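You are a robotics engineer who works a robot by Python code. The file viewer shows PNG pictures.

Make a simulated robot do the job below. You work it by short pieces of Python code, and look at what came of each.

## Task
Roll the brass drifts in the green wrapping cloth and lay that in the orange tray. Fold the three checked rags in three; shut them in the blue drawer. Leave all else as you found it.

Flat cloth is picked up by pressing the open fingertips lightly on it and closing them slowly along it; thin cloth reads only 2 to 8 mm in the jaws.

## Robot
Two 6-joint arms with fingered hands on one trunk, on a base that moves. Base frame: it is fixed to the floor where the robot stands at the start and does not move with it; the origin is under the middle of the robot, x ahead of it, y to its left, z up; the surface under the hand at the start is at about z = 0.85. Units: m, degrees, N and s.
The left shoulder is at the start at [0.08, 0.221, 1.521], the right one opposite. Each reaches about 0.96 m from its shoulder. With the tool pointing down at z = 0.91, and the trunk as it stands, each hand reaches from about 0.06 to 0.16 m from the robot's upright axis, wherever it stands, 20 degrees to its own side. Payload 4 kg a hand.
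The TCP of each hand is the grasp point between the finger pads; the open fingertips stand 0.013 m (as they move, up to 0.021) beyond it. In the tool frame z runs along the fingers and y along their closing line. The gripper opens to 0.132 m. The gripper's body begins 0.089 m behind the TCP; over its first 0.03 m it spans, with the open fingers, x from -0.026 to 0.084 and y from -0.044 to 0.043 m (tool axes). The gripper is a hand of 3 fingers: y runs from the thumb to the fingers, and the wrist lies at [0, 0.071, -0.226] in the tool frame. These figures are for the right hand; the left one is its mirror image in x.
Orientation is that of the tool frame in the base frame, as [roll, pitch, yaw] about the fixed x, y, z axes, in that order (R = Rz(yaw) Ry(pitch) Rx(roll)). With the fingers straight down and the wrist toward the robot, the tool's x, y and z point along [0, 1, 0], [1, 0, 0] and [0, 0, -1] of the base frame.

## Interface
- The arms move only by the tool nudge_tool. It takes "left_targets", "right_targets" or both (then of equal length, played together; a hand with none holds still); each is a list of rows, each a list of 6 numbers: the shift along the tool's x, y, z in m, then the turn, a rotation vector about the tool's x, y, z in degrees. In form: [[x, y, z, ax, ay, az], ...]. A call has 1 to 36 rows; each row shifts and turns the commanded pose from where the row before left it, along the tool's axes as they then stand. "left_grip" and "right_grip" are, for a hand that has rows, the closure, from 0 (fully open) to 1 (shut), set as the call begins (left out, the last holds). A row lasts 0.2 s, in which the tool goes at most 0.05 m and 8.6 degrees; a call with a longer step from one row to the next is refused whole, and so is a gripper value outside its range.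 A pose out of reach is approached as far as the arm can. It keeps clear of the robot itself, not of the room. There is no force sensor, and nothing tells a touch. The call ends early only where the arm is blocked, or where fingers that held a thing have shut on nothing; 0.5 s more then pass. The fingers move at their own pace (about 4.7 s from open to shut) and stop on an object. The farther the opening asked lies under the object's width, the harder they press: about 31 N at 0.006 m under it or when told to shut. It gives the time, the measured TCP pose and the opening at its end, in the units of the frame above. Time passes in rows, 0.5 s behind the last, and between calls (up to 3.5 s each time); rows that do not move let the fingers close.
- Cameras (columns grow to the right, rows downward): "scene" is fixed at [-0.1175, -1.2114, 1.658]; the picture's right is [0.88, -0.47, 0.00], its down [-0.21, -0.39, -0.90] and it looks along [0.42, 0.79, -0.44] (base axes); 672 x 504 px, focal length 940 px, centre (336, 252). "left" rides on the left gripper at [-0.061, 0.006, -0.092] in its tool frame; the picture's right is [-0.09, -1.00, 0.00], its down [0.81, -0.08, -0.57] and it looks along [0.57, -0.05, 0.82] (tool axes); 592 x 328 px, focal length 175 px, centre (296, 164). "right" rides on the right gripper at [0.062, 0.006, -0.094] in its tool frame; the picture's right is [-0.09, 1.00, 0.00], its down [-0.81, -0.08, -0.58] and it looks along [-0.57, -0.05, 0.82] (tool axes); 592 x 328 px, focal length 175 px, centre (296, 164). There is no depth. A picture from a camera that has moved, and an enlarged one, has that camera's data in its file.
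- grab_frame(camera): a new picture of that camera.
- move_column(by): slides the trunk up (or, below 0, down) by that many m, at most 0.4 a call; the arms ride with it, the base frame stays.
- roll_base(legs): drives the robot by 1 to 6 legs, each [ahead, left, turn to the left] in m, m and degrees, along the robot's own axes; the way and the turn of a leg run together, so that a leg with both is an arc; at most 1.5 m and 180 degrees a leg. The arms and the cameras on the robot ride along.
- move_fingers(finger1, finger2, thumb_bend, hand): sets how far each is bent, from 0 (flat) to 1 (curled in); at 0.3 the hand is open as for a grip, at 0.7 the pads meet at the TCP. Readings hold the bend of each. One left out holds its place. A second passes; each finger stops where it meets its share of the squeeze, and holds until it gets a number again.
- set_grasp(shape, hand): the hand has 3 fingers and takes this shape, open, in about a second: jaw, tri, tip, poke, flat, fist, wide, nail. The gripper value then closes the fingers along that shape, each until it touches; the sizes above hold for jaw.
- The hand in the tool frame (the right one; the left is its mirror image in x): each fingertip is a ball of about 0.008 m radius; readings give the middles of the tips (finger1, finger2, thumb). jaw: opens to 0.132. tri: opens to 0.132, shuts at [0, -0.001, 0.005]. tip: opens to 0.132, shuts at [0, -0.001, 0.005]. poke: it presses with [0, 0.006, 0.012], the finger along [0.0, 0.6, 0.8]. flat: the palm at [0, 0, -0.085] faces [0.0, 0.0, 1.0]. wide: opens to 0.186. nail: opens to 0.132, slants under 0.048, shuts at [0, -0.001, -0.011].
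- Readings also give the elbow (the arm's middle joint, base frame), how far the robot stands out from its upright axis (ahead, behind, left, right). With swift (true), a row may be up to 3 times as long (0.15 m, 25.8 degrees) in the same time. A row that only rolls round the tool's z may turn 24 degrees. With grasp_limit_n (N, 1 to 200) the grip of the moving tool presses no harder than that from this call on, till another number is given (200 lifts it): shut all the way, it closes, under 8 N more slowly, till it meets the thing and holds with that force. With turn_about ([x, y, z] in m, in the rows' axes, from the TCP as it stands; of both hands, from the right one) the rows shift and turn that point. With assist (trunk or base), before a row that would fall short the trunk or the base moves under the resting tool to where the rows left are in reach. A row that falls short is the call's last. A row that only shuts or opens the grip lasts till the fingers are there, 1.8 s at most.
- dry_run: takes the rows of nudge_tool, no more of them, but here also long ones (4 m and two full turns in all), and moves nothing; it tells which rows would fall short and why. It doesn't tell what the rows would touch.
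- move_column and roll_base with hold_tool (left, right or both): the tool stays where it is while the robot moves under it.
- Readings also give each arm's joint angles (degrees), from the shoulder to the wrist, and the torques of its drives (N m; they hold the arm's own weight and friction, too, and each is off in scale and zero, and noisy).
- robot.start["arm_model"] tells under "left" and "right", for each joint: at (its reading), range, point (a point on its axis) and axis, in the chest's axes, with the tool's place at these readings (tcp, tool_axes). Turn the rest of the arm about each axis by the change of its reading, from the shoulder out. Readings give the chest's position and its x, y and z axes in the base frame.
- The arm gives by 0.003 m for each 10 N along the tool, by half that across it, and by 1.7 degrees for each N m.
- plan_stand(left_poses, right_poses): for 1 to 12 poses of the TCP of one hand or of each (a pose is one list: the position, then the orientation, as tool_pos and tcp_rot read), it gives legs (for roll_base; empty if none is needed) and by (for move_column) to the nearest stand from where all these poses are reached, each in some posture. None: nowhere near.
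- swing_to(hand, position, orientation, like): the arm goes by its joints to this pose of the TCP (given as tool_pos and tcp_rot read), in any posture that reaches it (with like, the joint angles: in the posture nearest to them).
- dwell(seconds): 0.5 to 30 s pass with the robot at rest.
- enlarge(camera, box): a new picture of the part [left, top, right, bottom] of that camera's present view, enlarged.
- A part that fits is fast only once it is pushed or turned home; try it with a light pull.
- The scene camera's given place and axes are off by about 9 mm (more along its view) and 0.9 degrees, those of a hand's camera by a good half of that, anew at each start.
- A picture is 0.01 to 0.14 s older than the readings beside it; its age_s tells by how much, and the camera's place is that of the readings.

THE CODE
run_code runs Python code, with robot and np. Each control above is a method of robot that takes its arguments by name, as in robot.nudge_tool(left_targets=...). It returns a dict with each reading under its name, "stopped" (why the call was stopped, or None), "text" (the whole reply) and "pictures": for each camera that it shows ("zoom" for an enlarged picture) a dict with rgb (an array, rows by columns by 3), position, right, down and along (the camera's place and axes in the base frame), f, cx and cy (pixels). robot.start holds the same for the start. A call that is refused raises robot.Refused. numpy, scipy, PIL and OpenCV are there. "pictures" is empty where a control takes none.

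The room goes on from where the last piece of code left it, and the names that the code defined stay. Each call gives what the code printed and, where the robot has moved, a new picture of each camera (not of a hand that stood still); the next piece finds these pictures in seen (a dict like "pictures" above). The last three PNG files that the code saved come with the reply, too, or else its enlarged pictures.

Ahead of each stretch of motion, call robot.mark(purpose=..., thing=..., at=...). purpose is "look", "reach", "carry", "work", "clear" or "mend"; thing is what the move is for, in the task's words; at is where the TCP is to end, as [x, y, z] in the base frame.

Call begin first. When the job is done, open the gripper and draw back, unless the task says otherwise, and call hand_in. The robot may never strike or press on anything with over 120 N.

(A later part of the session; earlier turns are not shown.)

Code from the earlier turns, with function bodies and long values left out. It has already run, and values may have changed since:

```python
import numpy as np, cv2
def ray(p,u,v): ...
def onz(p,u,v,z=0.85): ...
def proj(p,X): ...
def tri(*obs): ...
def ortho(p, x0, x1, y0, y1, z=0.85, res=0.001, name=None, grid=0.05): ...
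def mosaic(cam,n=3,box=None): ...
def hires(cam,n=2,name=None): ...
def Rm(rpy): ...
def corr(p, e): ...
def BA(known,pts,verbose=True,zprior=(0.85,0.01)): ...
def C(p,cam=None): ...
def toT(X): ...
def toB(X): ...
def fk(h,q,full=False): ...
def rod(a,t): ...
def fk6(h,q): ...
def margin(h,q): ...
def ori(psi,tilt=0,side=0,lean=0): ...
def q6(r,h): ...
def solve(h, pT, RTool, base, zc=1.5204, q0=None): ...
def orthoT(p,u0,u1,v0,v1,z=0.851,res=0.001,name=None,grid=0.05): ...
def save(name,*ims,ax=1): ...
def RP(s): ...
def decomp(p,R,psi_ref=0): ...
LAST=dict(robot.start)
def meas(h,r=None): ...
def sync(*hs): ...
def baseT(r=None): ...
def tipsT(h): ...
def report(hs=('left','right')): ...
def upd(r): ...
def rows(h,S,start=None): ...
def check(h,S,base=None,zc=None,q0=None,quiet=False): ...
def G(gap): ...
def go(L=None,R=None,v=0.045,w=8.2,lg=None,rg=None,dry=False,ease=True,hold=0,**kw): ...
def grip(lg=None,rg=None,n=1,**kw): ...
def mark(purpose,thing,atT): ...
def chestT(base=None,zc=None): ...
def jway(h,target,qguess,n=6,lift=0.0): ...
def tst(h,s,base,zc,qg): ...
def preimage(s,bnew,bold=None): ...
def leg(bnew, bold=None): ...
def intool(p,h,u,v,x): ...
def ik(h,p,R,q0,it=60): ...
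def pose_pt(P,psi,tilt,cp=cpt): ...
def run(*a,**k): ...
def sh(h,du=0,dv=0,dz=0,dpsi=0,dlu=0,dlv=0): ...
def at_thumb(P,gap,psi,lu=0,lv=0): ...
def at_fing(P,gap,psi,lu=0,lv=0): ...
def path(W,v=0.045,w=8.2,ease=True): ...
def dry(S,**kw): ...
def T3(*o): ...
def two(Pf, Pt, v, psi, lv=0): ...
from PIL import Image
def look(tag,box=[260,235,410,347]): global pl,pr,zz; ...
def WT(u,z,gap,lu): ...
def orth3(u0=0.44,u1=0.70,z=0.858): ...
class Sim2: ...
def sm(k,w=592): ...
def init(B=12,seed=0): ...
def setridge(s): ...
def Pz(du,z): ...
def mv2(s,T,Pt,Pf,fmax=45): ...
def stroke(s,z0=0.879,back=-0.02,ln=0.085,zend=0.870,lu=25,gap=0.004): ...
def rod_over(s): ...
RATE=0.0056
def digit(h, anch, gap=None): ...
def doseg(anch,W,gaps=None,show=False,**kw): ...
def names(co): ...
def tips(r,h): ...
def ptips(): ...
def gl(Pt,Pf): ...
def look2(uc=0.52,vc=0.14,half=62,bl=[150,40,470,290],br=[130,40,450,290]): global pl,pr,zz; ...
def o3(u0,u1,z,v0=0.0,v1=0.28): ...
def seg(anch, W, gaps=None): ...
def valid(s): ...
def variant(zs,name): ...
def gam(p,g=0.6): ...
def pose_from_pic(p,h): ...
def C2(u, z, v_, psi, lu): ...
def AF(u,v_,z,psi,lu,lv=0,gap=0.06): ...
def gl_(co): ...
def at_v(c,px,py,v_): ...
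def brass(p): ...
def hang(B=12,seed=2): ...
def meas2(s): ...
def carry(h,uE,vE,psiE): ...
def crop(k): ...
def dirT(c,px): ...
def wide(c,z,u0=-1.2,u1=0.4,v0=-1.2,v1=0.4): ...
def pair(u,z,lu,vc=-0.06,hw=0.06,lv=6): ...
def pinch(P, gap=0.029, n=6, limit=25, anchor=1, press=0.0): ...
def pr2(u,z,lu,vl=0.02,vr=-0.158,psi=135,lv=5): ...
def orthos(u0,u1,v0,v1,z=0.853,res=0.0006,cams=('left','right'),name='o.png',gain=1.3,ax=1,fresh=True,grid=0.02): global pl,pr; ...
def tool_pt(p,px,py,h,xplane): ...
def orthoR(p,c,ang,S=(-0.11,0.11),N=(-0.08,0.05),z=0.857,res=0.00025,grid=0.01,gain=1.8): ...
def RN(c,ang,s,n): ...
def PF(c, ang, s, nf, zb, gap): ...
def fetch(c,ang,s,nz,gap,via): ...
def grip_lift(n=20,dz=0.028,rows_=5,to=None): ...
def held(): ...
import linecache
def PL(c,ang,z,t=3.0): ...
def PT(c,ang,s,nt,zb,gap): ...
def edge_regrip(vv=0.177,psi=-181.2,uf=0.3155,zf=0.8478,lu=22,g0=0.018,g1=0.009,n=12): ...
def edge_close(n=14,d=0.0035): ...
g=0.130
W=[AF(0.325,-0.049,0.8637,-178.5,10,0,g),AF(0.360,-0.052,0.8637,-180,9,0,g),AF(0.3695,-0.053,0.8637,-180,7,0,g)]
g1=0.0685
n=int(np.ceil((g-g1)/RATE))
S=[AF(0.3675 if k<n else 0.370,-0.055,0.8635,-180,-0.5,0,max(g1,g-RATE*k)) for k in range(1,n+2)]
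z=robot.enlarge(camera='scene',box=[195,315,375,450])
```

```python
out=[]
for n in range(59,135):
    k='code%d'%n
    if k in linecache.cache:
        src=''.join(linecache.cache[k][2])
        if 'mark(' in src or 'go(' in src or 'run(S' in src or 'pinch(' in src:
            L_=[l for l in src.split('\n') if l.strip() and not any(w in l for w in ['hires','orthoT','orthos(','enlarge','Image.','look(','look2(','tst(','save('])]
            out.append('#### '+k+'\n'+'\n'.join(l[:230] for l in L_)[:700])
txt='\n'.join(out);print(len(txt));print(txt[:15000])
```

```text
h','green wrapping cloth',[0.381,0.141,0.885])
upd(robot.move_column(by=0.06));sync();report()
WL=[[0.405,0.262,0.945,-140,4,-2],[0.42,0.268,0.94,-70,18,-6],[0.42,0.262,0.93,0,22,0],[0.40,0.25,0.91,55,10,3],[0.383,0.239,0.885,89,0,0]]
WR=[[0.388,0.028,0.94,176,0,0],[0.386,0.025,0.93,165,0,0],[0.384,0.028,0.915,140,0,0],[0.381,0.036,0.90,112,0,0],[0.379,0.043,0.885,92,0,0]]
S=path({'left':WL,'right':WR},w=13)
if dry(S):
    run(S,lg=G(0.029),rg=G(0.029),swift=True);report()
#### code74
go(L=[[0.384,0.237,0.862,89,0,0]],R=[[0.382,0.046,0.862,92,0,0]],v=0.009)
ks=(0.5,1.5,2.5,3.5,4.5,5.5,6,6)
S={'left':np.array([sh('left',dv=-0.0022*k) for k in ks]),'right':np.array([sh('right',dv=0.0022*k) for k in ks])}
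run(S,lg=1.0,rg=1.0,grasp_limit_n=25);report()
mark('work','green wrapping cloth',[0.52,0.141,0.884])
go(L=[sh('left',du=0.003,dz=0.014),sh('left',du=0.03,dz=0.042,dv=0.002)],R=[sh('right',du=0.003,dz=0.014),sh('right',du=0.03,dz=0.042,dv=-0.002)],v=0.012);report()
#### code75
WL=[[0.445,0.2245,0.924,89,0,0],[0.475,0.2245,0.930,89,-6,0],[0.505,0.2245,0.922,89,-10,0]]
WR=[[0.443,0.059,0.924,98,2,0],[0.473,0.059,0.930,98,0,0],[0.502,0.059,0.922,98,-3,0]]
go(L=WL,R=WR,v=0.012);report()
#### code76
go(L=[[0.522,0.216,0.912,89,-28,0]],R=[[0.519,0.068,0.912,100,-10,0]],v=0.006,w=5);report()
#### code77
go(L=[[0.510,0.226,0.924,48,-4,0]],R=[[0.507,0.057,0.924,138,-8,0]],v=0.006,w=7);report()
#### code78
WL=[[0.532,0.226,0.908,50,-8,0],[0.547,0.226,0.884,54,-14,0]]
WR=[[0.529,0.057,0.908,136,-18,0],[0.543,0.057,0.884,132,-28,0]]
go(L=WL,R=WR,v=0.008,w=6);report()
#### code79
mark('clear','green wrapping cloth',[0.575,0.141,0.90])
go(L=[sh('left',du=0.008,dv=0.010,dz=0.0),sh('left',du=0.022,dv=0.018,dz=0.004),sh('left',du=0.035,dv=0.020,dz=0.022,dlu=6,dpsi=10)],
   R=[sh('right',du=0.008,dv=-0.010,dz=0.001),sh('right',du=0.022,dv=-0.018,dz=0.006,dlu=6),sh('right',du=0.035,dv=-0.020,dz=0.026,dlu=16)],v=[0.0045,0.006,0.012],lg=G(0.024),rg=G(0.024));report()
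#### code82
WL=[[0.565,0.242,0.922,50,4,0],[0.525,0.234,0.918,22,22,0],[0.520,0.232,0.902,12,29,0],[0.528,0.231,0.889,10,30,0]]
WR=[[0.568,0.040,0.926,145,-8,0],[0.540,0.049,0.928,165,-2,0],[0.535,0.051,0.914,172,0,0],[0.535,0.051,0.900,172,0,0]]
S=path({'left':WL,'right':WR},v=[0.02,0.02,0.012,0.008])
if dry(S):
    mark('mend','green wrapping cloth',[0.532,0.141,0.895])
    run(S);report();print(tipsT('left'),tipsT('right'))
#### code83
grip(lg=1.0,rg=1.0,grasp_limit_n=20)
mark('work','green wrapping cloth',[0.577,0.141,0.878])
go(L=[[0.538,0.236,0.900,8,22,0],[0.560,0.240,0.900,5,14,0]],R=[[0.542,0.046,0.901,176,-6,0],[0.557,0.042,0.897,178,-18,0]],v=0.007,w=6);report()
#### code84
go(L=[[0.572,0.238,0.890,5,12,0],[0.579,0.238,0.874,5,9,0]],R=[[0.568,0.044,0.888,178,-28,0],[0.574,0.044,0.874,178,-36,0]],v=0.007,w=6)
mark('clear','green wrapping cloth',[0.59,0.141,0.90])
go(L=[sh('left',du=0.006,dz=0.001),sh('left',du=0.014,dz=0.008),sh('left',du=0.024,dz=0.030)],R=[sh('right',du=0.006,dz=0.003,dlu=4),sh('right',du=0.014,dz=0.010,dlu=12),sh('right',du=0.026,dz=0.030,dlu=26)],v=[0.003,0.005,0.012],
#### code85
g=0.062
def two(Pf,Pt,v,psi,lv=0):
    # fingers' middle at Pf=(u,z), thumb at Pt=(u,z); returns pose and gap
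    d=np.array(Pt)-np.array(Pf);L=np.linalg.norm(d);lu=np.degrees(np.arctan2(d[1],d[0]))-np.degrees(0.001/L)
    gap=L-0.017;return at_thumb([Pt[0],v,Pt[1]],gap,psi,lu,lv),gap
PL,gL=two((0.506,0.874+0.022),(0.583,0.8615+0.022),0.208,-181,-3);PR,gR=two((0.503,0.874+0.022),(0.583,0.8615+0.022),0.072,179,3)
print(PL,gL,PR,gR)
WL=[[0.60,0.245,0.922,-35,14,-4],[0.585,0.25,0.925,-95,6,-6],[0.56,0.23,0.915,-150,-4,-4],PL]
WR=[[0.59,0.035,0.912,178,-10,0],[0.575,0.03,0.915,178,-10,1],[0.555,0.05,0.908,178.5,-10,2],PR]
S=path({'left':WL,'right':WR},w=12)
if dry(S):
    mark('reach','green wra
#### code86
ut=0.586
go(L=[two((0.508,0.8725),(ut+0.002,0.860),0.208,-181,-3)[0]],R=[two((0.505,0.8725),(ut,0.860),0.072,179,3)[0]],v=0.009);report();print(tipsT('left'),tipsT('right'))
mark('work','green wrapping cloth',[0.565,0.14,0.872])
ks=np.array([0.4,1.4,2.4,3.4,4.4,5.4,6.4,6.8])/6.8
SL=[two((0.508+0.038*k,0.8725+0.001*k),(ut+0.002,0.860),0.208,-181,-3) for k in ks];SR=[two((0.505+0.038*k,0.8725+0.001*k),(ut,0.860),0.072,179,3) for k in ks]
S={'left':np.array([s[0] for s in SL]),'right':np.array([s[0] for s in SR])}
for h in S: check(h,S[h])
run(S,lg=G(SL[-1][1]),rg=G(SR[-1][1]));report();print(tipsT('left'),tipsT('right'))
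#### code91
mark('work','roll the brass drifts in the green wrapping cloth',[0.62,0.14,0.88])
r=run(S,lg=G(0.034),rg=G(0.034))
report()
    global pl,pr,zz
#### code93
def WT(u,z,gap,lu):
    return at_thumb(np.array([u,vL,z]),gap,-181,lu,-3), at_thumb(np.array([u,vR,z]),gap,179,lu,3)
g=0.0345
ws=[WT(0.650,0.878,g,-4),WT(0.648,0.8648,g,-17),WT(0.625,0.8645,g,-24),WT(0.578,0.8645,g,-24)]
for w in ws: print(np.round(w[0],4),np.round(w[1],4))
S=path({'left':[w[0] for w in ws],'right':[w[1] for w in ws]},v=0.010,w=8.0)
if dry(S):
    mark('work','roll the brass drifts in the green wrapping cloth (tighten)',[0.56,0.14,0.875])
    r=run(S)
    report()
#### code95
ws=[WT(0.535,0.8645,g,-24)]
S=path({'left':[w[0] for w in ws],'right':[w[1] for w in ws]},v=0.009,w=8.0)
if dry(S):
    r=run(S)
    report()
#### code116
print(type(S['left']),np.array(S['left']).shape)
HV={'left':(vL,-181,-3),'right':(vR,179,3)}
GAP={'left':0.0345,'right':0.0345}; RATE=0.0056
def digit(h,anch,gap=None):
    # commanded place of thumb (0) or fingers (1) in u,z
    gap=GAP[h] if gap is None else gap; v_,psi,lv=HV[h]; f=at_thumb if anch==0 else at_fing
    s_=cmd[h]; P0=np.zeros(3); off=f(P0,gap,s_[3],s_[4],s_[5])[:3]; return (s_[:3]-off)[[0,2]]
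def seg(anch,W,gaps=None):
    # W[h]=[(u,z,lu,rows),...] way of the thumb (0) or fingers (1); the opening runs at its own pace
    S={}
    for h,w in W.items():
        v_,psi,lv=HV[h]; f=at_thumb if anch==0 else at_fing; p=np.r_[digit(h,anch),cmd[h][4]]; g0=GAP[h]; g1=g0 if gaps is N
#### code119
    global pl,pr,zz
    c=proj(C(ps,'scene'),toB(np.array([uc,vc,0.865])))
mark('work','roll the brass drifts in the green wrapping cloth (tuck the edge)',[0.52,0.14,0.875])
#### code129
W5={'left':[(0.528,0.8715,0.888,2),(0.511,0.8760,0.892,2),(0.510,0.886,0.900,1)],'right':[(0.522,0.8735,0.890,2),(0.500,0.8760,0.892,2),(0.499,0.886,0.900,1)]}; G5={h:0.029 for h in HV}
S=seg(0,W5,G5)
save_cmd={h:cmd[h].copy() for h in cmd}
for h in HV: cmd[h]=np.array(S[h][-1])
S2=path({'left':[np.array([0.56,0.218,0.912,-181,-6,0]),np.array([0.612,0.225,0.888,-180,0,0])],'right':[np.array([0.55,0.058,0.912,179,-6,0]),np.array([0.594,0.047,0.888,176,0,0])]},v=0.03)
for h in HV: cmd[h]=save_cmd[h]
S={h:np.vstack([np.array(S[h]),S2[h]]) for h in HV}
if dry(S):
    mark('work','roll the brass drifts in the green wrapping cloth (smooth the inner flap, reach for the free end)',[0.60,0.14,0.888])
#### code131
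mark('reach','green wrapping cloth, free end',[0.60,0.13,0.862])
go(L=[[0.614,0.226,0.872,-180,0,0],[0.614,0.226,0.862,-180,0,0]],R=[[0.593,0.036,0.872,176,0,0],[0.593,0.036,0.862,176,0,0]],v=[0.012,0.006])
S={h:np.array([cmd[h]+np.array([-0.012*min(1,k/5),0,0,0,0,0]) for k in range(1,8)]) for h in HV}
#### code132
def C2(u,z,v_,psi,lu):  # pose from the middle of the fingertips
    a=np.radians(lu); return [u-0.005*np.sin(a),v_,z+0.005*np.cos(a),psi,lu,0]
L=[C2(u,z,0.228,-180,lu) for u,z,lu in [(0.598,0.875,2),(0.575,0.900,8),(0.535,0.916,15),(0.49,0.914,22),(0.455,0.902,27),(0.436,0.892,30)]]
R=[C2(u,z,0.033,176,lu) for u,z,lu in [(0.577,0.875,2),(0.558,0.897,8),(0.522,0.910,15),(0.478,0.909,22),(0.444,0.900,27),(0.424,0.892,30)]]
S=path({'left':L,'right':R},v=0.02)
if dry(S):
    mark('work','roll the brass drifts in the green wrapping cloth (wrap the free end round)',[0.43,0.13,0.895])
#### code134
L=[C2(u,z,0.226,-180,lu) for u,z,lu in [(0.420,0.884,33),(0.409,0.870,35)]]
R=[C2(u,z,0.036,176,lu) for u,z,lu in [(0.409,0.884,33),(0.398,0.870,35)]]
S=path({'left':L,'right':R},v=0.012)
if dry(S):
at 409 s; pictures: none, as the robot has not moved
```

```python
out=[]
for n in range(134,168):
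    k='code%d'%n
    if k in linecache.cache:
        src=''.join(linecache.cache[k][2])
        if 'mark(' in src or 'go(' in src or 'run(S' in src or 'pinch(' in src:
            L_=[l for l in src.split('\n') if l.strip() and not any(w in l for w in ['hires','orthoT','orthos(','enlarge','Image.','look(','look2(','tst(','save('])]
            out.append('#### '+k+'\n'+'\n'.join(l[:260] for l in L_)[:800])
txt='\n'.join(out);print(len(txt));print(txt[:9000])
```

```text
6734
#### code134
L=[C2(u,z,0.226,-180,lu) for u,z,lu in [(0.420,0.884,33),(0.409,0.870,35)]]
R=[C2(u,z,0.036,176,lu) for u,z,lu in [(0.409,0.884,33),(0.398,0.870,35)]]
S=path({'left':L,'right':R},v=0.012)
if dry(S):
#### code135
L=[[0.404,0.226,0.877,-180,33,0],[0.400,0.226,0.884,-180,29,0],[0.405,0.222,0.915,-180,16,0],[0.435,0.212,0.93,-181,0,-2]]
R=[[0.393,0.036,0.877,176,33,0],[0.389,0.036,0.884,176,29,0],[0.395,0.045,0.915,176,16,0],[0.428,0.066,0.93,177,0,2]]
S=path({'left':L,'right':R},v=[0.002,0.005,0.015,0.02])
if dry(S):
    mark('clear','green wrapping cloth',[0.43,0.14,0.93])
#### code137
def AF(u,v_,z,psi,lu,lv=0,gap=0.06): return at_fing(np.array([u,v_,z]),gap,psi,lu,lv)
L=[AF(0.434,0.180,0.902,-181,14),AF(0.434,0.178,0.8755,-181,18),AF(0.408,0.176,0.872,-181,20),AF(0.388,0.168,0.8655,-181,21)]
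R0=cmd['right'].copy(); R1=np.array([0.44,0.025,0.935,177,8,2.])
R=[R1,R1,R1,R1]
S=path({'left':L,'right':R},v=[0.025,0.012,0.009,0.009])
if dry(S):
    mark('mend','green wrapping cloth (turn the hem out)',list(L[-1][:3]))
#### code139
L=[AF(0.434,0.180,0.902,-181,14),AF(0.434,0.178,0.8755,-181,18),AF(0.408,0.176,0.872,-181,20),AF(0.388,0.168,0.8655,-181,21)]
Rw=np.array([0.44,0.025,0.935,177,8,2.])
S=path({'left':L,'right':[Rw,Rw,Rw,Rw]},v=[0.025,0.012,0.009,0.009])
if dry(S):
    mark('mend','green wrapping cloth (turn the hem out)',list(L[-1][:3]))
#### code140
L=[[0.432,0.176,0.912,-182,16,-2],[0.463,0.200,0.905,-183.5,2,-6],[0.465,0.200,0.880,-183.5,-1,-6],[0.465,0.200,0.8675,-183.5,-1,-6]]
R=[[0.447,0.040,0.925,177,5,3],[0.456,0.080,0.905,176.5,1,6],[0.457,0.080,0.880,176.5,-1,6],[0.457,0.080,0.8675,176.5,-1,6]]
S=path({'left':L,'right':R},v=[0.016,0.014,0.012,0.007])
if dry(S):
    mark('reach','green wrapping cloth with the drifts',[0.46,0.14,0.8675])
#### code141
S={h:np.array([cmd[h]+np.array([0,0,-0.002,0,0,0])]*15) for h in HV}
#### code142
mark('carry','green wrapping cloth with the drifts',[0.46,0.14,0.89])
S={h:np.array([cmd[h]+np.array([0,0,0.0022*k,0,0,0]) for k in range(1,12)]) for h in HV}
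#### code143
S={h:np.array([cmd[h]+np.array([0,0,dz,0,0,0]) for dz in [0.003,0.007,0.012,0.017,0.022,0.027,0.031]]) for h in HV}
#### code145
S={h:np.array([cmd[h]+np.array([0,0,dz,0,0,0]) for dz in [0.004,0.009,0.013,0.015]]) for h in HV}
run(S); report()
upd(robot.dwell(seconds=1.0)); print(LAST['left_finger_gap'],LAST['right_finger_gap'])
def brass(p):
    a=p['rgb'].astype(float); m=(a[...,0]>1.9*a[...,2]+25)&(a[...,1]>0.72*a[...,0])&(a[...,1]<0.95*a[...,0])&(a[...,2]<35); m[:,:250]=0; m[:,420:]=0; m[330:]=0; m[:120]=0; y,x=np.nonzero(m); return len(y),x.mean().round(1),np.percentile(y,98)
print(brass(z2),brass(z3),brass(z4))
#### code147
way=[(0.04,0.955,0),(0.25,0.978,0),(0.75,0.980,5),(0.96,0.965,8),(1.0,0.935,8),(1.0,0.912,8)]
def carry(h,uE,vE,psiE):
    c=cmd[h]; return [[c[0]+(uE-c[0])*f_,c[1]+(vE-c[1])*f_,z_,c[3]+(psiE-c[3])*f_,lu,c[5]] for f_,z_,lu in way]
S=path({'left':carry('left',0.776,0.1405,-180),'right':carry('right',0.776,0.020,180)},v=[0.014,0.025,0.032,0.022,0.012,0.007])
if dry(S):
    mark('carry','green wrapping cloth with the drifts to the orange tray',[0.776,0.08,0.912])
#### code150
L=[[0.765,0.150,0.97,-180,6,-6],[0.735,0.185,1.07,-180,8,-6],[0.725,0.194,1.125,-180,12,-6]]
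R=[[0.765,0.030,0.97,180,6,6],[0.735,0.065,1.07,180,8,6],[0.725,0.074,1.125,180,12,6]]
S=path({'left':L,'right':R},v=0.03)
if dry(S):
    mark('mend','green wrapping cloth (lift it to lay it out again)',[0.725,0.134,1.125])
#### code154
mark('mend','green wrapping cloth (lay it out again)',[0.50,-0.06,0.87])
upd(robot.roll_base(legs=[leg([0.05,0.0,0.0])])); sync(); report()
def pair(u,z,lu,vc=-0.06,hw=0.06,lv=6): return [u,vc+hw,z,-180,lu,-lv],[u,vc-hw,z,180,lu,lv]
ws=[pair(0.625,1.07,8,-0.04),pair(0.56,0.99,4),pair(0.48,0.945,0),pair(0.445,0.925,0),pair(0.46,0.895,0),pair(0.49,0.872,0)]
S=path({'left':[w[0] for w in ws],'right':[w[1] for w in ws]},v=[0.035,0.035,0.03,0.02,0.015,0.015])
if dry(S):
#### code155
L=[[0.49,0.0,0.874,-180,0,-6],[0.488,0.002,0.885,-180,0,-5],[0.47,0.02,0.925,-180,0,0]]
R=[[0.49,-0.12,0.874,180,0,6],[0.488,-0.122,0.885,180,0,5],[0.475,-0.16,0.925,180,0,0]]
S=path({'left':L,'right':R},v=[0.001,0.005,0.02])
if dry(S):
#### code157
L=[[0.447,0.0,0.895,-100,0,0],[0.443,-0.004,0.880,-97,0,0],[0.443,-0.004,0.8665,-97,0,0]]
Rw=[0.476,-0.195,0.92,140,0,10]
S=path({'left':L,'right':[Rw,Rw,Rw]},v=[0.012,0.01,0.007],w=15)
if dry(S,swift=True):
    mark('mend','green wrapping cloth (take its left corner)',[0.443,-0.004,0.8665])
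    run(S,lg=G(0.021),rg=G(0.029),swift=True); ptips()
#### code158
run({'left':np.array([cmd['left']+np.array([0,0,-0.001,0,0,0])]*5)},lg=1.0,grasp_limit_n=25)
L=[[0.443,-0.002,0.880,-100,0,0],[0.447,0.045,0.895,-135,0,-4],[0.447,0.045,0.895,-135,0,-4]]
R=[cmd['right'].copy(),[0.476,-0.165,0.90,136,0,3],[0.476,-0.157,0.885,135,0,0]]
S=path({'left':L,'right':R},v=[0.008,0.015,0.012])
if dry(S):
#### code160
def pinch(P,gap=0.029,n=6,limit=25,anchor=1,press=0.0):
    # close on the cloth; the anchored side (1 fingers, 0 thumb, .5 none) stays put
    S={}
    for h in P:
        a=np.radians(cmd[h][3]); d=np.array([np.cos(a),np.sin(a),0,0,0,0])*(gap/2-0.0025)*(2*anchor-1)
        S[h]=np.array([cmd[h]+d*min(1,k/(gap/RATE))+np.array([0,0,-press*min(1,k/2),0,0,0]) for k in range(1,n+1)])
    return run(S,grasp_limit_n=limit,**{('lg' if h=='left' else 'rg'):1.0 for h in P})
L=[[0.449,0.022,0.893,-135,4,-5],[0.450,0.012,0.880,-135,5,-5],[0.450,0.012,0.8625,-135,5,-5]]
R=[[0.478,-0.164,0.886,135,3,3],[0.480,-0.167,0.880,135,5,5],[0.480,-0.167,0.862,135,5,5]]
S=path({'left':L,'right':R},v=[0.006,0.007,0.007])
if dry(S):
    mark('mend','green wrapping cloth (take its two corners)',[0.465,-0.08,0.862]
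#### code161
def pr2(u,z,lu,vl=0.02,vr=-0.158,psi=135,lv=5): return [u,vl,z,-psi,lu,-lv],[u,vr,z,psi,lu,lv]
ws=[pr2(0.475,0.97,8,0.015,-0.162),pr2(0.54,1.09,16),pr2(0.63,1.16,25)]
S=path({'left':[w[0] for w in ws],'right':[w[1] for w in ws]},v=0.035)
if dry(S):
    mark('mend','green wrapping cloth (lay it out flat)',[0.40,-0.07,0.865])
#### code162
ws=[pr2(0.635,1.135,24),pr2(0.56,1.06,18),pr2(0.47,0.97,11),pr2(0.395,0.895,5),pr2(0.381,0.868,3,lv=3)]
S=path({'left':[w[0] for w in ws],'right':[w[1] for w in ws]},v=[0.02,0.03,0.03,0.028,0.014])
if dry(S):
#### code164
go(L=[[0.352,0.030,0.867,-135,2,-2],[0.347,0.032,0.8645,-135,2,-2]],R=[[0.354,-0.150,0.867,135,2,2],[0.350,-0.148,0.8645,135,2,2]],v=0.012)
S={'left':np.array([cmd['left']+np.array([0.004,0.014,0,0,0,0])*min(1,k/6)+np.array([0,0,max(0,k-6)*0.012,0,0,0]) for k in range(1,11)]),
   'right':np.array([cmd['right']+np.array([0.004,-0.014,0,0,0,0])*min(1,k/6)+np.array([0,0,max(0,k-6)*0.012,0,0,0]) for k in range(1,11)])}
at 409 s; pictures: none, as the robot has not moved
```

```python
za=robot.enlarge(camera='scene',box=[175,335,295,455])['pictures']['zoom'];Image.fromarray(za['rgb']).save('b.png')
zaC=C(za,'scene')
def on_u(p,x,y,u):
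    o,d=ray(p,x,y);o=toT(o);d=toT(np.array(d));return (o+d*(u-o[0])/d[0]).round(4)
def on_v(p,x,y,v):
    o,d=ray(p,x,y);o=toT(o);d=toT(np.array(d));return (o+d*(v-o[1])/d[1]).round(4)
print(za['rgb'].shape)
```

```text
(504, 672, 3)
at 410 s; pictures: b.png
```

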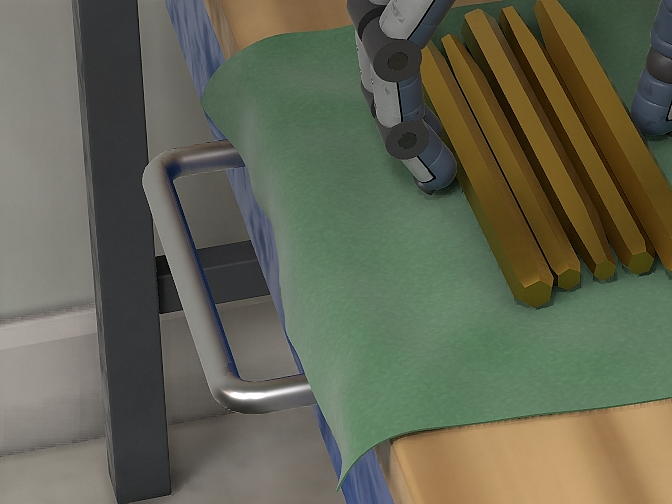

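```python
print('R corner',on_v(zaC,338,490,-0.178),'table edge at R',on_v(zaC,390,438,-0.18))
print('L corner',on_v(zaC,202,105,0.075))
for (x,y) in [(300,372),(285,330),(278,250),(250,190),(228,150)]:
    print((x,y),[on_u(zaC,x,y,u) for u in (0.312,0.318)])
# handle: triangulate with the old left picture taken at the edge
print('handle',[on_u(zaC,160,165,u) for u in (0.27,0.28,0.29)],[on_u(zaC,230,400,u) for u in (0.27,0.28,0.29)])
b=baseT();zc=LAST['chest position'][2]
for lu in (20,30,40,50,60):
    print(lu,tst('left',AF(0.312,0.035,0.83,-180,lu,0,0.03),b,zc,[-70,-30,95,-70,-70,-70]),tst('right',AF(0.312,-0.145,0.83,180,lu,0,0.03),b,zc,[-50,-30,95,-70,-40,-80]))
```

```text
R corner [ 0.307  -0.178   0.8193] table edge at R [ 0.3249 -0.18    0.8382]
L corner [0.3109 0.075  0.8124]
(300, 372) [array([ 0.312 , -0.0947,  0.8066]), array([ 0.318 , -0.0631,  0.7824])]
(285, 330) [array([ 0.312 , -0.0701,  0.8074]), array([ 0.318 , -0.0377,  0.7832])]
(278, 250) [array([ 0.312 , -0.0644,  0.8383]), array([ 0.318 , -0.0319,  0.815 ])]
(250, 190) [array([ 0.312 , -0.0144,  0.8312]), array([0.318 , 0.0195, 0.8077])]
(228, 150) [array([0.312 , 0.0281, 0.8214]), array([0.318 , 0.0631, 0.7977])]
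handle [array([ 0.27  , -0.0786,  0.8923]), array([ 0.28  , -0.012 ,  0.8471]), array([0.29  , 0.0546, 0.8019])] [array([ 0.27  , -0.1943,  0.8769]), array([ 0.28  , -0.1344,  0.8308]), array([ 0.29  , -0.0746,  0.7847])]
20 (32, [-75, -21, 86, -67, -65, -74]) (32, [-57, -34, 92, -76, -49, -72])
30 (22, [-85, -20, 80, -75, -75, -63]) (29, [-78, -33, 86, -80, -69, -57])
40 (13, [-94, -17, 71, -80, -87, -54]) (8, [-99, -29, 78, -76, -90, -48])
50 (6, [-101, -12, 59, -82, -98, -47]) (-8, [-115, -24, 67, -71, -107, -40])
60 (1, [-106, -4, 40, -83, -107, -37]) (-17, [-124, -16, 52, -66, -117, -32])
at 410 s; pictures: none, as the robot has not moved
```

```python
mark('reach','green wrapping cloth',[0.30,-0.055,0.87])
Lw=[sh('left',dz=0.002),sh('left',dz=0.028),[0.36,0.015,0.905,-180,14,0],AF(0.285,0.055,0.872,-180,27,0,0.05)]
Rw=[sh('right',dz=0.0005),sh('right',du=-0.02,dpsi=3,dv=0.005),[0.385,-0.175,0.925,175,14,0],AF(0.285,-0.160,0.872,180,27,0,0.05)]
S=path({'left':Lw,'right':Rw},[0.002,0.015,0.035,0.03],7)
if dry(S):
    run({h:S[h][:3] for h in S},lg=G(0.074))
    run({h:S[h][3:] for h in S},lg=G(0.05),rg=G(0.05))
    report();ptips()
    pl=hires('left',2,'l.png');pr=hires('right',2,'r.png')
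    za=robot.enlarge(camera='scene',box=[175,320,335,450])['pictures']['zoom'];Image.fromarray(za['rgb']).save('b.png')
```

```text
left n 10 margins [54, 54, 54, 53, 50, 46, 41, 34, 25, 20] qend [-87. -27.  95. -69. -79. -70.] max dq [9. 6. 5. 8. 7. 9.] elbow/wrist max u,v [0.15 0.36 0.35 0.06]
right n 10 margins [23, 23, 22, 21, 25, 34, 29, 26, 25, 24] qend [-83. -40. 100. -72. -73. -64.] max dq [25.  7.  4. 19. 20. 24.] elbow/wrist max u,v [ 0.12 -0.23  0.44 -0.16]
every row is in reach
t 413.7 stopped: None base [ 0.0557 -0.004   0.6   ] chest z 1.5805
left meas [   0.3118    0.0559    0.8915 -180.0243   27.3       0.0923] err mm [-0.3  0.9  0.1] gap 0.0502 tipz [0.8727 0.8713 0.9035] q [-85.5, -26.7, 0.0, 93.7, -70.5, -77.2, -70.2] tq [1.1, -0.87, 0.2, 6.59, -0.63, -0.1, -0.08]
right meas [  0.3116  -0.1598   0.8922 180.      27.2     -0.    ] err mm [-0.5  0.2  0.8] gap 0.0496 tipz [0.8723 0.8723 0.9037] q [-79.5, -39.9, 0.0, 99.1, -74.6, -70.2, -63.8] tq [0.45, -5.06, -0.46, 5.55, -0.8, -0.42, -0.02]
left fingers [0.2848 0.0562 0.872 ] thumb [0.3438 0.0556 0.9035]
right fingers [ 0.2838 -0.1597  0.8723] thumb [ 0.3443 -0.1602  0.9037]
at 414 s; pictures: scene, right, left, l.png, r.png, b.png
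```

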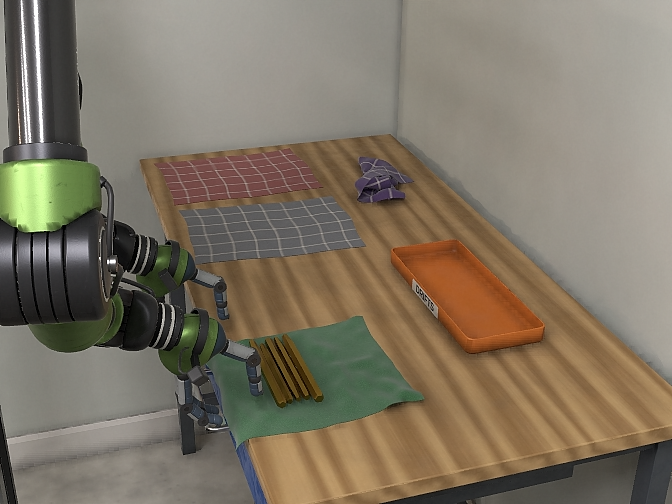

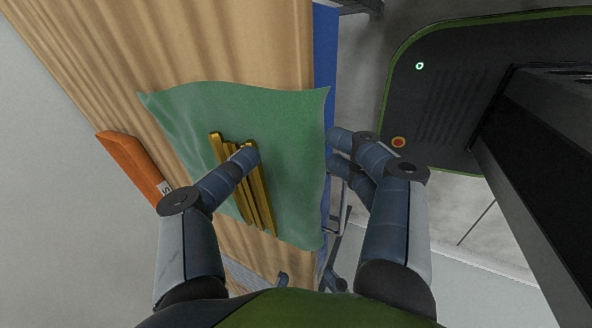

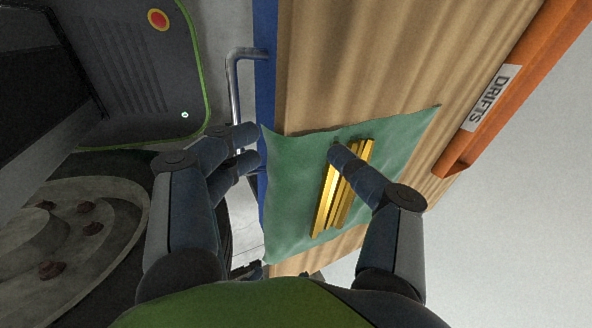

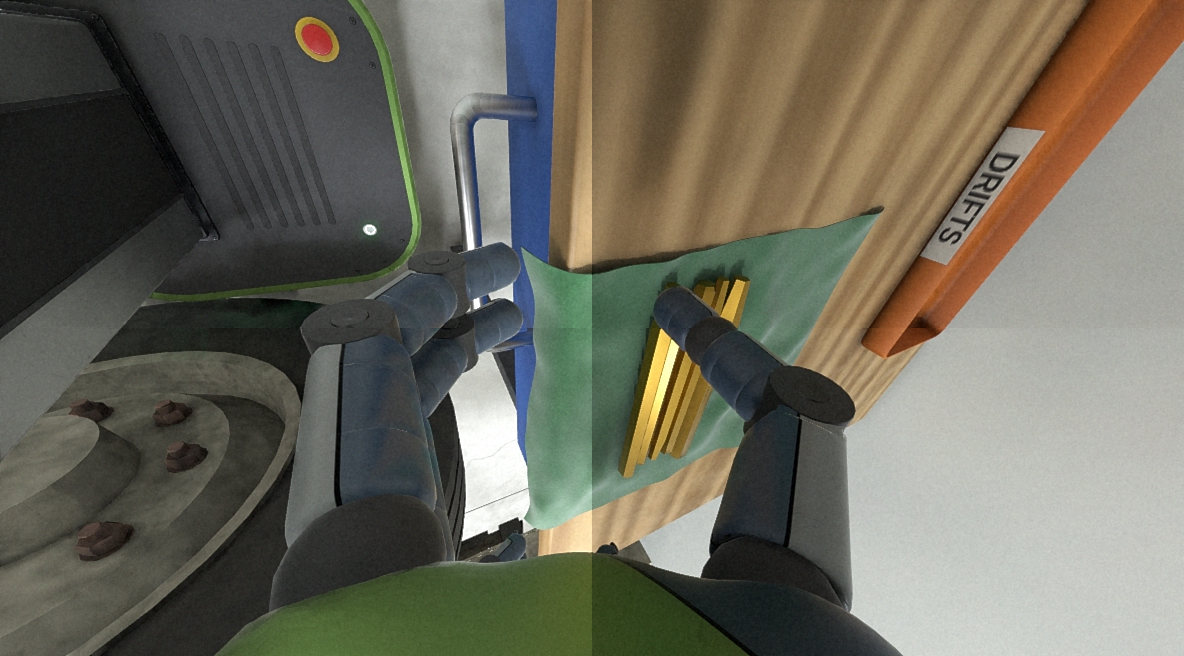

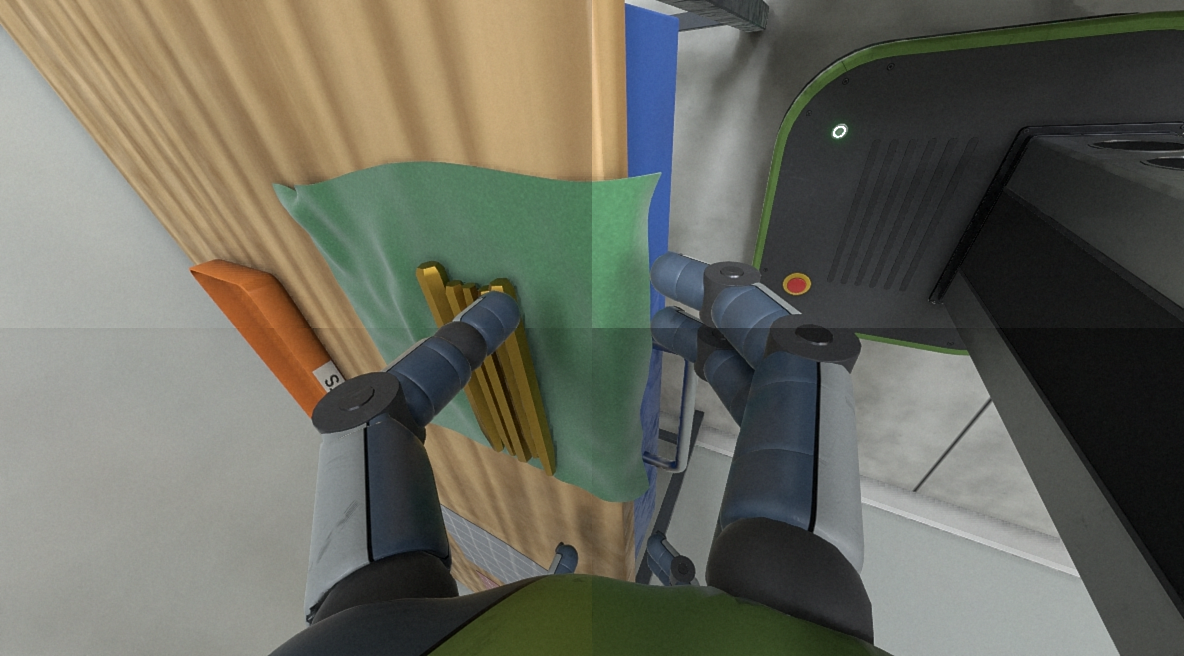

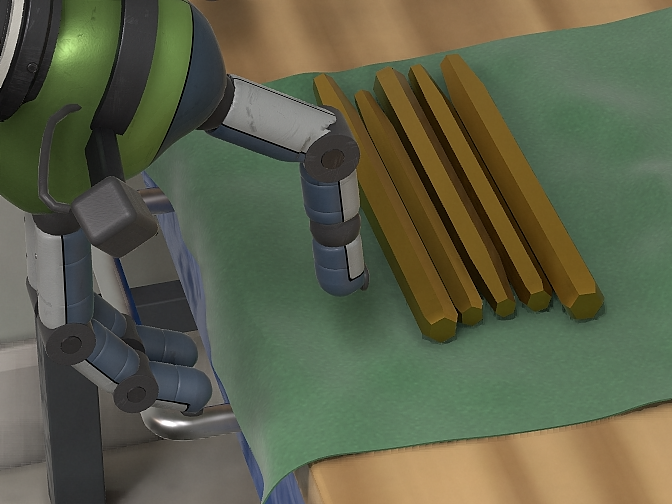

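```python
PLc,PRc=C(pl,'left'),C(pr,'right');zb=C(za,'scene')
print('cams',toT(np.array(PLc['position'])),toT(np.array(PRc['position'])))
print('L corner',T3((PLc,522,247),(PRc,648,491)))
print('R corner',T3((PLc,524,517),(PRc,662,172)),T3((PRc,662,172),(zb,262,503)))
print('handle L bend',T3((PLc,465,110),(PRc,682,466)))
print('handle L root',T3((PLc,533,108),(PRc,646,457)),T3((PLc,533,108),(zaC,243,153)))
print('handle L bend',T3((PLc,465,110),(zaC,160,165)))
print('handle R root',T3((PLc,530,338),(zaC,310,388)))
print('handle R bend',T3((PLc,480,345),(zaC,230,400)), T3((PRc,690,340),(zaC,230,400)))
for nm,P_,pts in [('wood/blue L',PLc,[(553,50),(549,240)]),('blue bottom L',PLc,[(506,30),(511,230)]),('wood/blue R',PRc,[(626,30),(627,170)]),('blue bottom R',PRc,[(678,16),(668,250)])]:
    print(nm,[on_u(P_,x,y,0.3245) for x,y in pts])
for nm,P_,pts in [('edge L',PLc,[(526,275),(531,310),(536,365),(528,420)]),('edge R',PRc,[(650,205),(648,240),(651,290),(652,340),(642,390)])]:
    print(nm,[(on_u(P_,x,y,0.312),on_u(P_,x,y,0.318)) for x,y in pts])
```

```text
cams [0.2577 0.1235 0.9863] [ 0.2543 -0.229   0.9838]
L corner (array([0.3071, 0.0554, 0.8282]), [0.0009, 0.0009])
R corner (array([ 0.3035, -0.1962,  0.8309]), [0.0006, 0.0006]) (array([ 0.3024, -0.1974,  0.8377]), [0.0016, 0.0016])
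handle L bend (array([0.2962, 0.1062, 0.7602]), [0.0035, 0.0035])
handle L root (array([0.3339, 0.1098, 0.7633]), [0.0027, 0.0027]) (array([0.3341, 0.1097, 0.7643]), [0.0023, 0.0023])
handle L bend (array([0.2982, 0.1067, 0.7665]), [0.0004, 0.0004])
handle R root (array([ 0.3283, -0.0499,  0.7658]), [0.0046, 0.0046])
handle R bend (array([ 0.2939, -0.0484,  0.7644]), [0.0004, 0.0004]) (array([ 0.2903, -0.0821,  0.7907]), [0.0016, 0.0016])
wood/blue L [array([0.3245, 0.1335, 0.8215]), array([0.3245, 0.0552, 0.8224])]
blue bottom L [array([0.3245, 0.1424, 0.7573]), array([0.3245, 0.0359, 0.7527])]
wood/blue R [array([ 0.3245, -0.2452,  0.8156]), array([ 0.3245, -0.1938,  0.8172])]
blue bottom R [array([ 0.3245, -0.2543,  0.7447]), array([ 0.3245, -0.1227,  0.7415])]
edge L [(array([0.312 , 0.0364, 0.8218]), array([0.318 , 0.0268, 0.8036])), (array([0.312 , 0.0188, 0.8296]), array([0.318 , 0.0072, 0.8123])), (array([ 0.312 , -0.0145,  0.838 ]), array([ 0.318 , -0.0298,  0.8216])), (array([ 0.312 , -0.0808,  0.8218]), array([ 0.318 , -0.1033,  0.8036]))]
edge R [(array([ 0.312 , -0.1786,  0.8192]), array([ 0.318 , -0.1734,  0.802 ])), (array([ 0.312 , -0.1618,  0.8213]), array([ 0.318 , -0.1548,  0.8044])), (array([ 0.312 , -0.1296,  0.8149]), array([ 0.318 , -0.1192,  0.7973])), (array([ 0.312 , -0.0906,  0.8108]), array([ 0.318 , -0.0762,  0.7928])), (array([ 0.312 , -0.062 ,  0.8285]), array([ 0.318 , -0.0446,  0.8123]))]
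at 414 s; pictures: none, as the robot has not moved
```

```python
orthos(0.28,0.62,-0.23,0.10,z=0.853,res=0.0005,fresh=False)
print('B tip',T3((PLc,742,282),(PRc,548,468)),'D4 tip',T3((PLc,672,286),(PRc,548,468)))
```

```text
B tip (array([0.4005, 0.0444, 0.8654]), [0.0177, 0.0177]) D4 tip (array([0.3861, 0.0351, 0.8552]), [0.0001, 0.0001])
at 414 s; pictures: o.png
```

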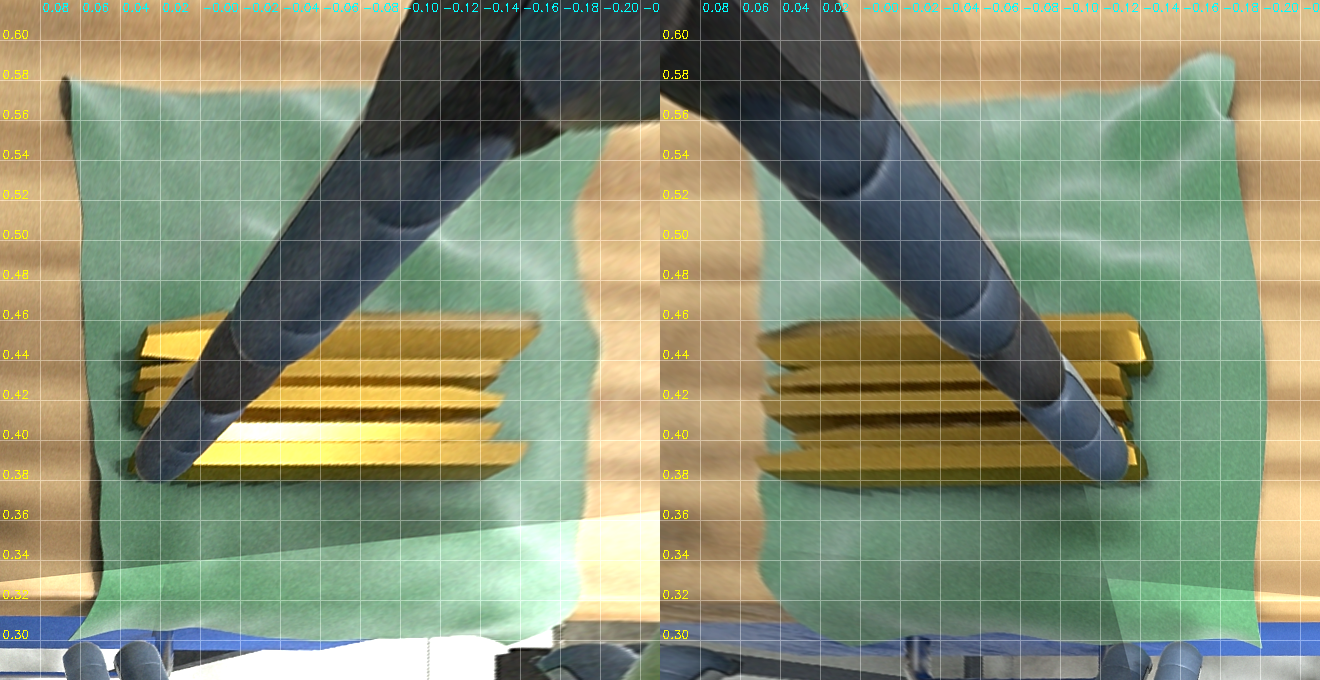

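```python
for h in ('left','right'):
    upd(robot.move_fingers(finger1=0.68,finger2=0.68,thumb_bend=0.25,hand=h))
for h in ('left','right'): print(LAST[h+'_bend'],LAST[h+'_fingertips'])
ptips()
```

```text
[0.68, 0.68, 0.31] [[-0.0125, 0.0122, 0.005], [0.012, 0.0121, 0.0056], [0.0009, -0.0754, 0.0039]]
[0.68, 0.68, 0.29] [[0.0121, 0.0112, 0.0053], [-0.0115, 0.0123, 0.0049], [0.0001, -0.0794, 0.0021]]
left fingers [0.3035 0.0557 0.8812] thumb [0.3808 0.0545 0.9225]
right fingers [ 0.3035 -0.1605  0.882 ] thumb [ 0.3833 -0.1603  0.9262]
at 416 s; pictures: scene, right, left
```

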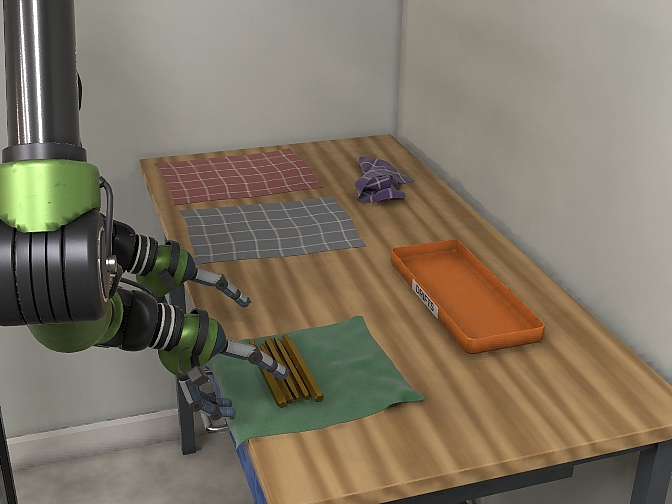

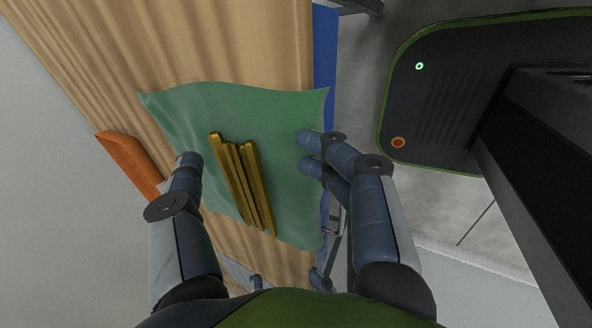

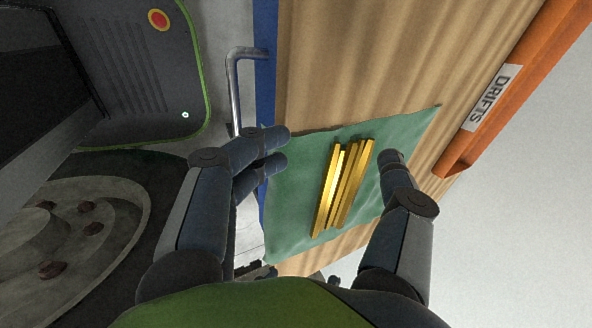

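```python
for h in ('left','right'):
    upd(robot.move_fingers(thumb_bend=0.11,hand=h))
for h in ('left','right'): print(LAST[h+'_bend'],LAST[h+'_fingertips'])
gf=0.008
def FF(u,z,lu,vl=0.030,vr=-0.168): return AF(u,vl,z,-180,lu,0,gf),AF(u,vr,z,180,lu,0,gf)
ws=[FF(0.288,0.865,29,0.045,-0.163),FF(0.285,0.830,32)]
S=path({'left':[w[0] for w in ws],'right':[w[1] for w in ws]},0.015,4)
if dry(S):
    run(S);report();ptips()
    for h in ('left','right'): print(LAST[h+'_bend'],LAST[h+'_fingertips'])
```

```text
[0.68, 0.68, 0.18] [[-0.0125, 0.0122, 0.005], [0.012, 0.0121, 0.0056], [0.0, -0.0938, -0.0069]]
[0.68, 0.68, 0.09] [[0.0121, 0.0112, 0.0053], [-0.0118, 0.0108, 0.0045], [-0.0002, -0.0957, -0.0065]]
left n 6 margins [17, 14, 11, 10, 9, 9] qend [-98. -18.  76. -71. -87. -57.] max dq [4. 2. 4. 1. 3. 3.] elbow/wrist max u,v [0.15 0.35 0.14 0.05]
right n 6 margins [18, 8, 1, -3, -7, -8] qend [-115.  -34.   84.  -59.  -97.  -44.] max dq [11.  2.  4.  4.  8.  5.] elbow/wrist max u,v [ 0.22 -0.38  0.14 -0.16]
right hand would fall short: row 5 (row 5: joint 1 at its end (1 is at the shoulder); short by 0.009 m and 1.0 degrees; no clear posture reaches the last pose from here; it does with the base 0.071 m ahead and 0.071 to the left; it does with the tool turned by [-13.0, 2.0, -8.0] degrees about the base axes; with assist the robot looks for a place from which the rows are in reach)
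left fingertips at the last pose, as now bent (base frame): [[0.288, -0.01, 0.83], [0.284, -0.033, 0.83], [0.368, -0.037, 0.896]]
right fingertips at the last pose, as now bent (base frame): [[0.247, -0.229, 0.831], [0.252, -0.206, 0.831], [0.332, -0.233, 0.897]]
at 419 s; pictures: scene, right, left
```

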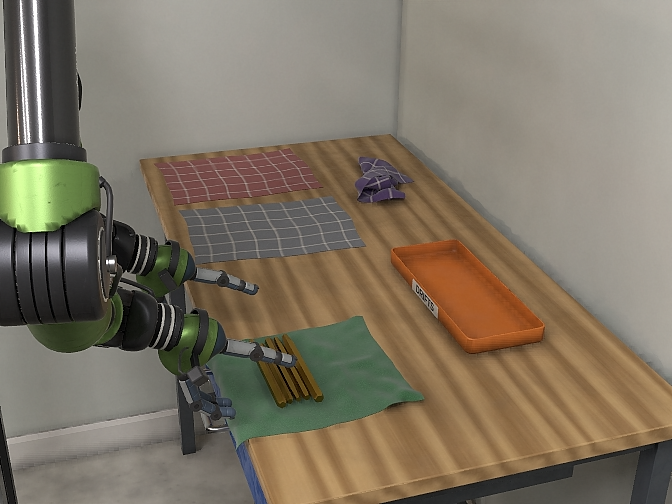

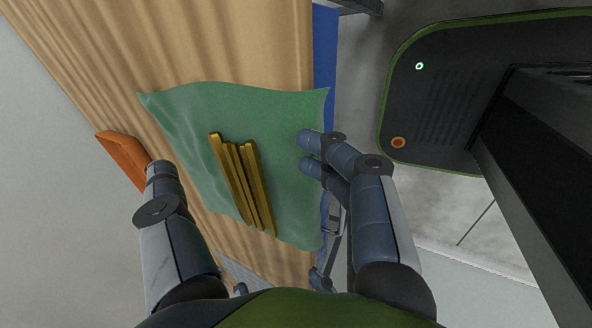

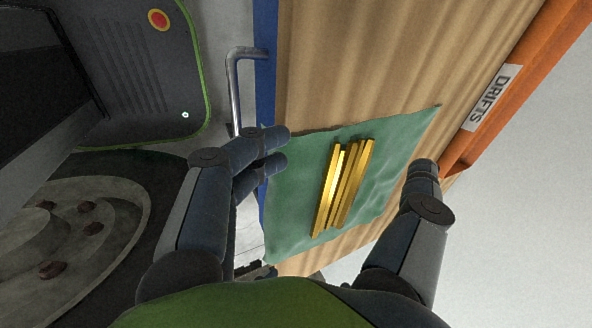

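```python
def FF(u,z,ll,lr,vl=0.032,vr=-0.170,lvr=5): return AF(u,vl,z,-180,ll,0,gf),AF(u,vr,z,180,lr,lvr,gf)
ws=[FF(0.290,0.862,28,24,0.045,-0.165,3),FF(0.288,0.828,31,24),FF(0.296,0.810,33,26),FF(0.3145,0.809,34,28),FF(0.3150,0.830,32,28)]
S=path({'left':[w[0] for w in ws],'right':[w[1] for w in ws]},[0.015,0.015,0.01,0.008,0.007],4)
dry(S)
for h in S:
    t=np.array(LAST[h+'_fingertips'])[2]
    print(h,np.array([s[:3]+RP(s)@t for s in S[h]])[:,[0,2]].round(3).tolist())
```

```text
left n 13 margins [18, 15, 13, 12, 10, 10, 11, 13, 15, 16, 17, 18, 18] qend [-89. -19.  76. -75. -79. -59.] max dq [3. 2. 5. 2. 2. 3.] elbow/wrist max u,v [0.15 0.35 0.14 0.05]
right n 13 margins [23, 22, 21, 20, 19, 20, 22, 29, 31, 31, 30, 29, 29] qend [-66. -37.  87. -89. -56. -50.] max dq [8. 1. 3. 6. 5. 4.] elbow/wrist max u,v [ 0.13 -0.4   0.16 -0.16]
every row is in reach
left [[0.388, 0.936], [0.379, 0.926], [0.376, 0.914], [0.374, 0.903], [0.372, 0.892], [0.374, 0.884], [0.378, 0.878], [0.386, 0.878], [0.393, 0.878], [0.396, 0.882], [0.397, 0.888], [0.398, 0.893], [0.398, 0.896]]
right [[0.391, 0.934], [0.385, 0.921], [0.383, 0.907], [0.382, 0.894], [0.382, 0.881], [0.383, 0.873], [0.388, 0.867], [0.395, 0.868], [0.402, 0.869], [0.405, 0.874], [0.405, 0.881], [0.405, 0.887], [0.405, 0.891]]
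at 419 s; pictures: scene
```

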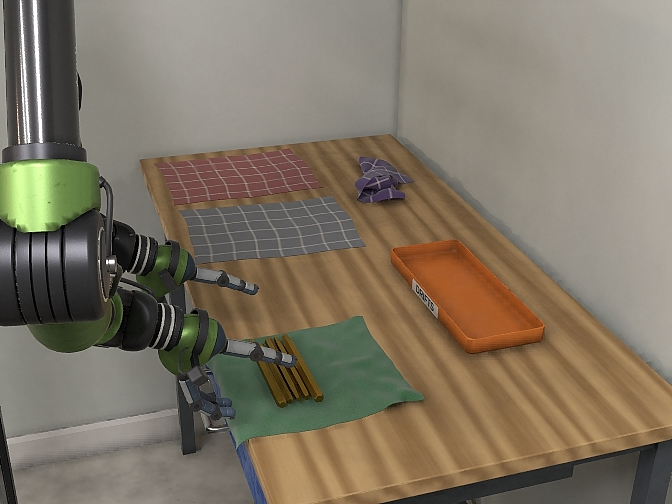

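```python
run(S);report();ptips()
a=robot.enlarge(camera='left',box=[200,80,400,240])['pictures']['zoom'];b_=robot.enlarge(camera='right',box=[200,80,400,240])['pictures']['zoom']
Image.fromarray(np.hstack([a['rgb'],b_['rgb']])).save('l.png')
za=robot.enlarge(camera='scene',box=[175,340,335,470])['pictures']['zoom'];Image.fromarray(za['rgb']).save('b.png')
```

```text
t 422.3 stopped: None base [ 0.0555 -0.0039  0.6   ] chest z 1.5805
left meas [   0.3222    0.033     0.8403 -179.9      32.        0.0559] err mm [-0.3  1.  -0.3] gap 0.0922 tipz [0.8296 0.8291 0.8959] q [-87.0, -17.8, 0.0, 74.9, -76.4, -77.6, -59.1] tq [0.82, 1.43, 0.29, 5.67, -0.65, -0.44, -0.02]
right meas [  0.3227  -0.1715   0.8404 180.0319  27.8326   4.9061] err mm [-0.5 -0.8  0.4] gap 0.0924 tipz [0.8295 0.8312 0.8908] q [-58.0, -37.0, 0.0, 86.3, -94.6, -49.9, -49.5] tq [-0.05, -5.19, -0.26, 5.38, -0.68, -0.67, -0.03]
left fingers [0.3147 0.0332 0.8294] thumb [0.3981 0.0331 0.8959]
right fingers [ 0.3149 -0.1703  0.8303] thumb [ 0.4043 -0.1737  0.8908]
at 422 s; pictures: scene, right, left, l.png, b.png
```

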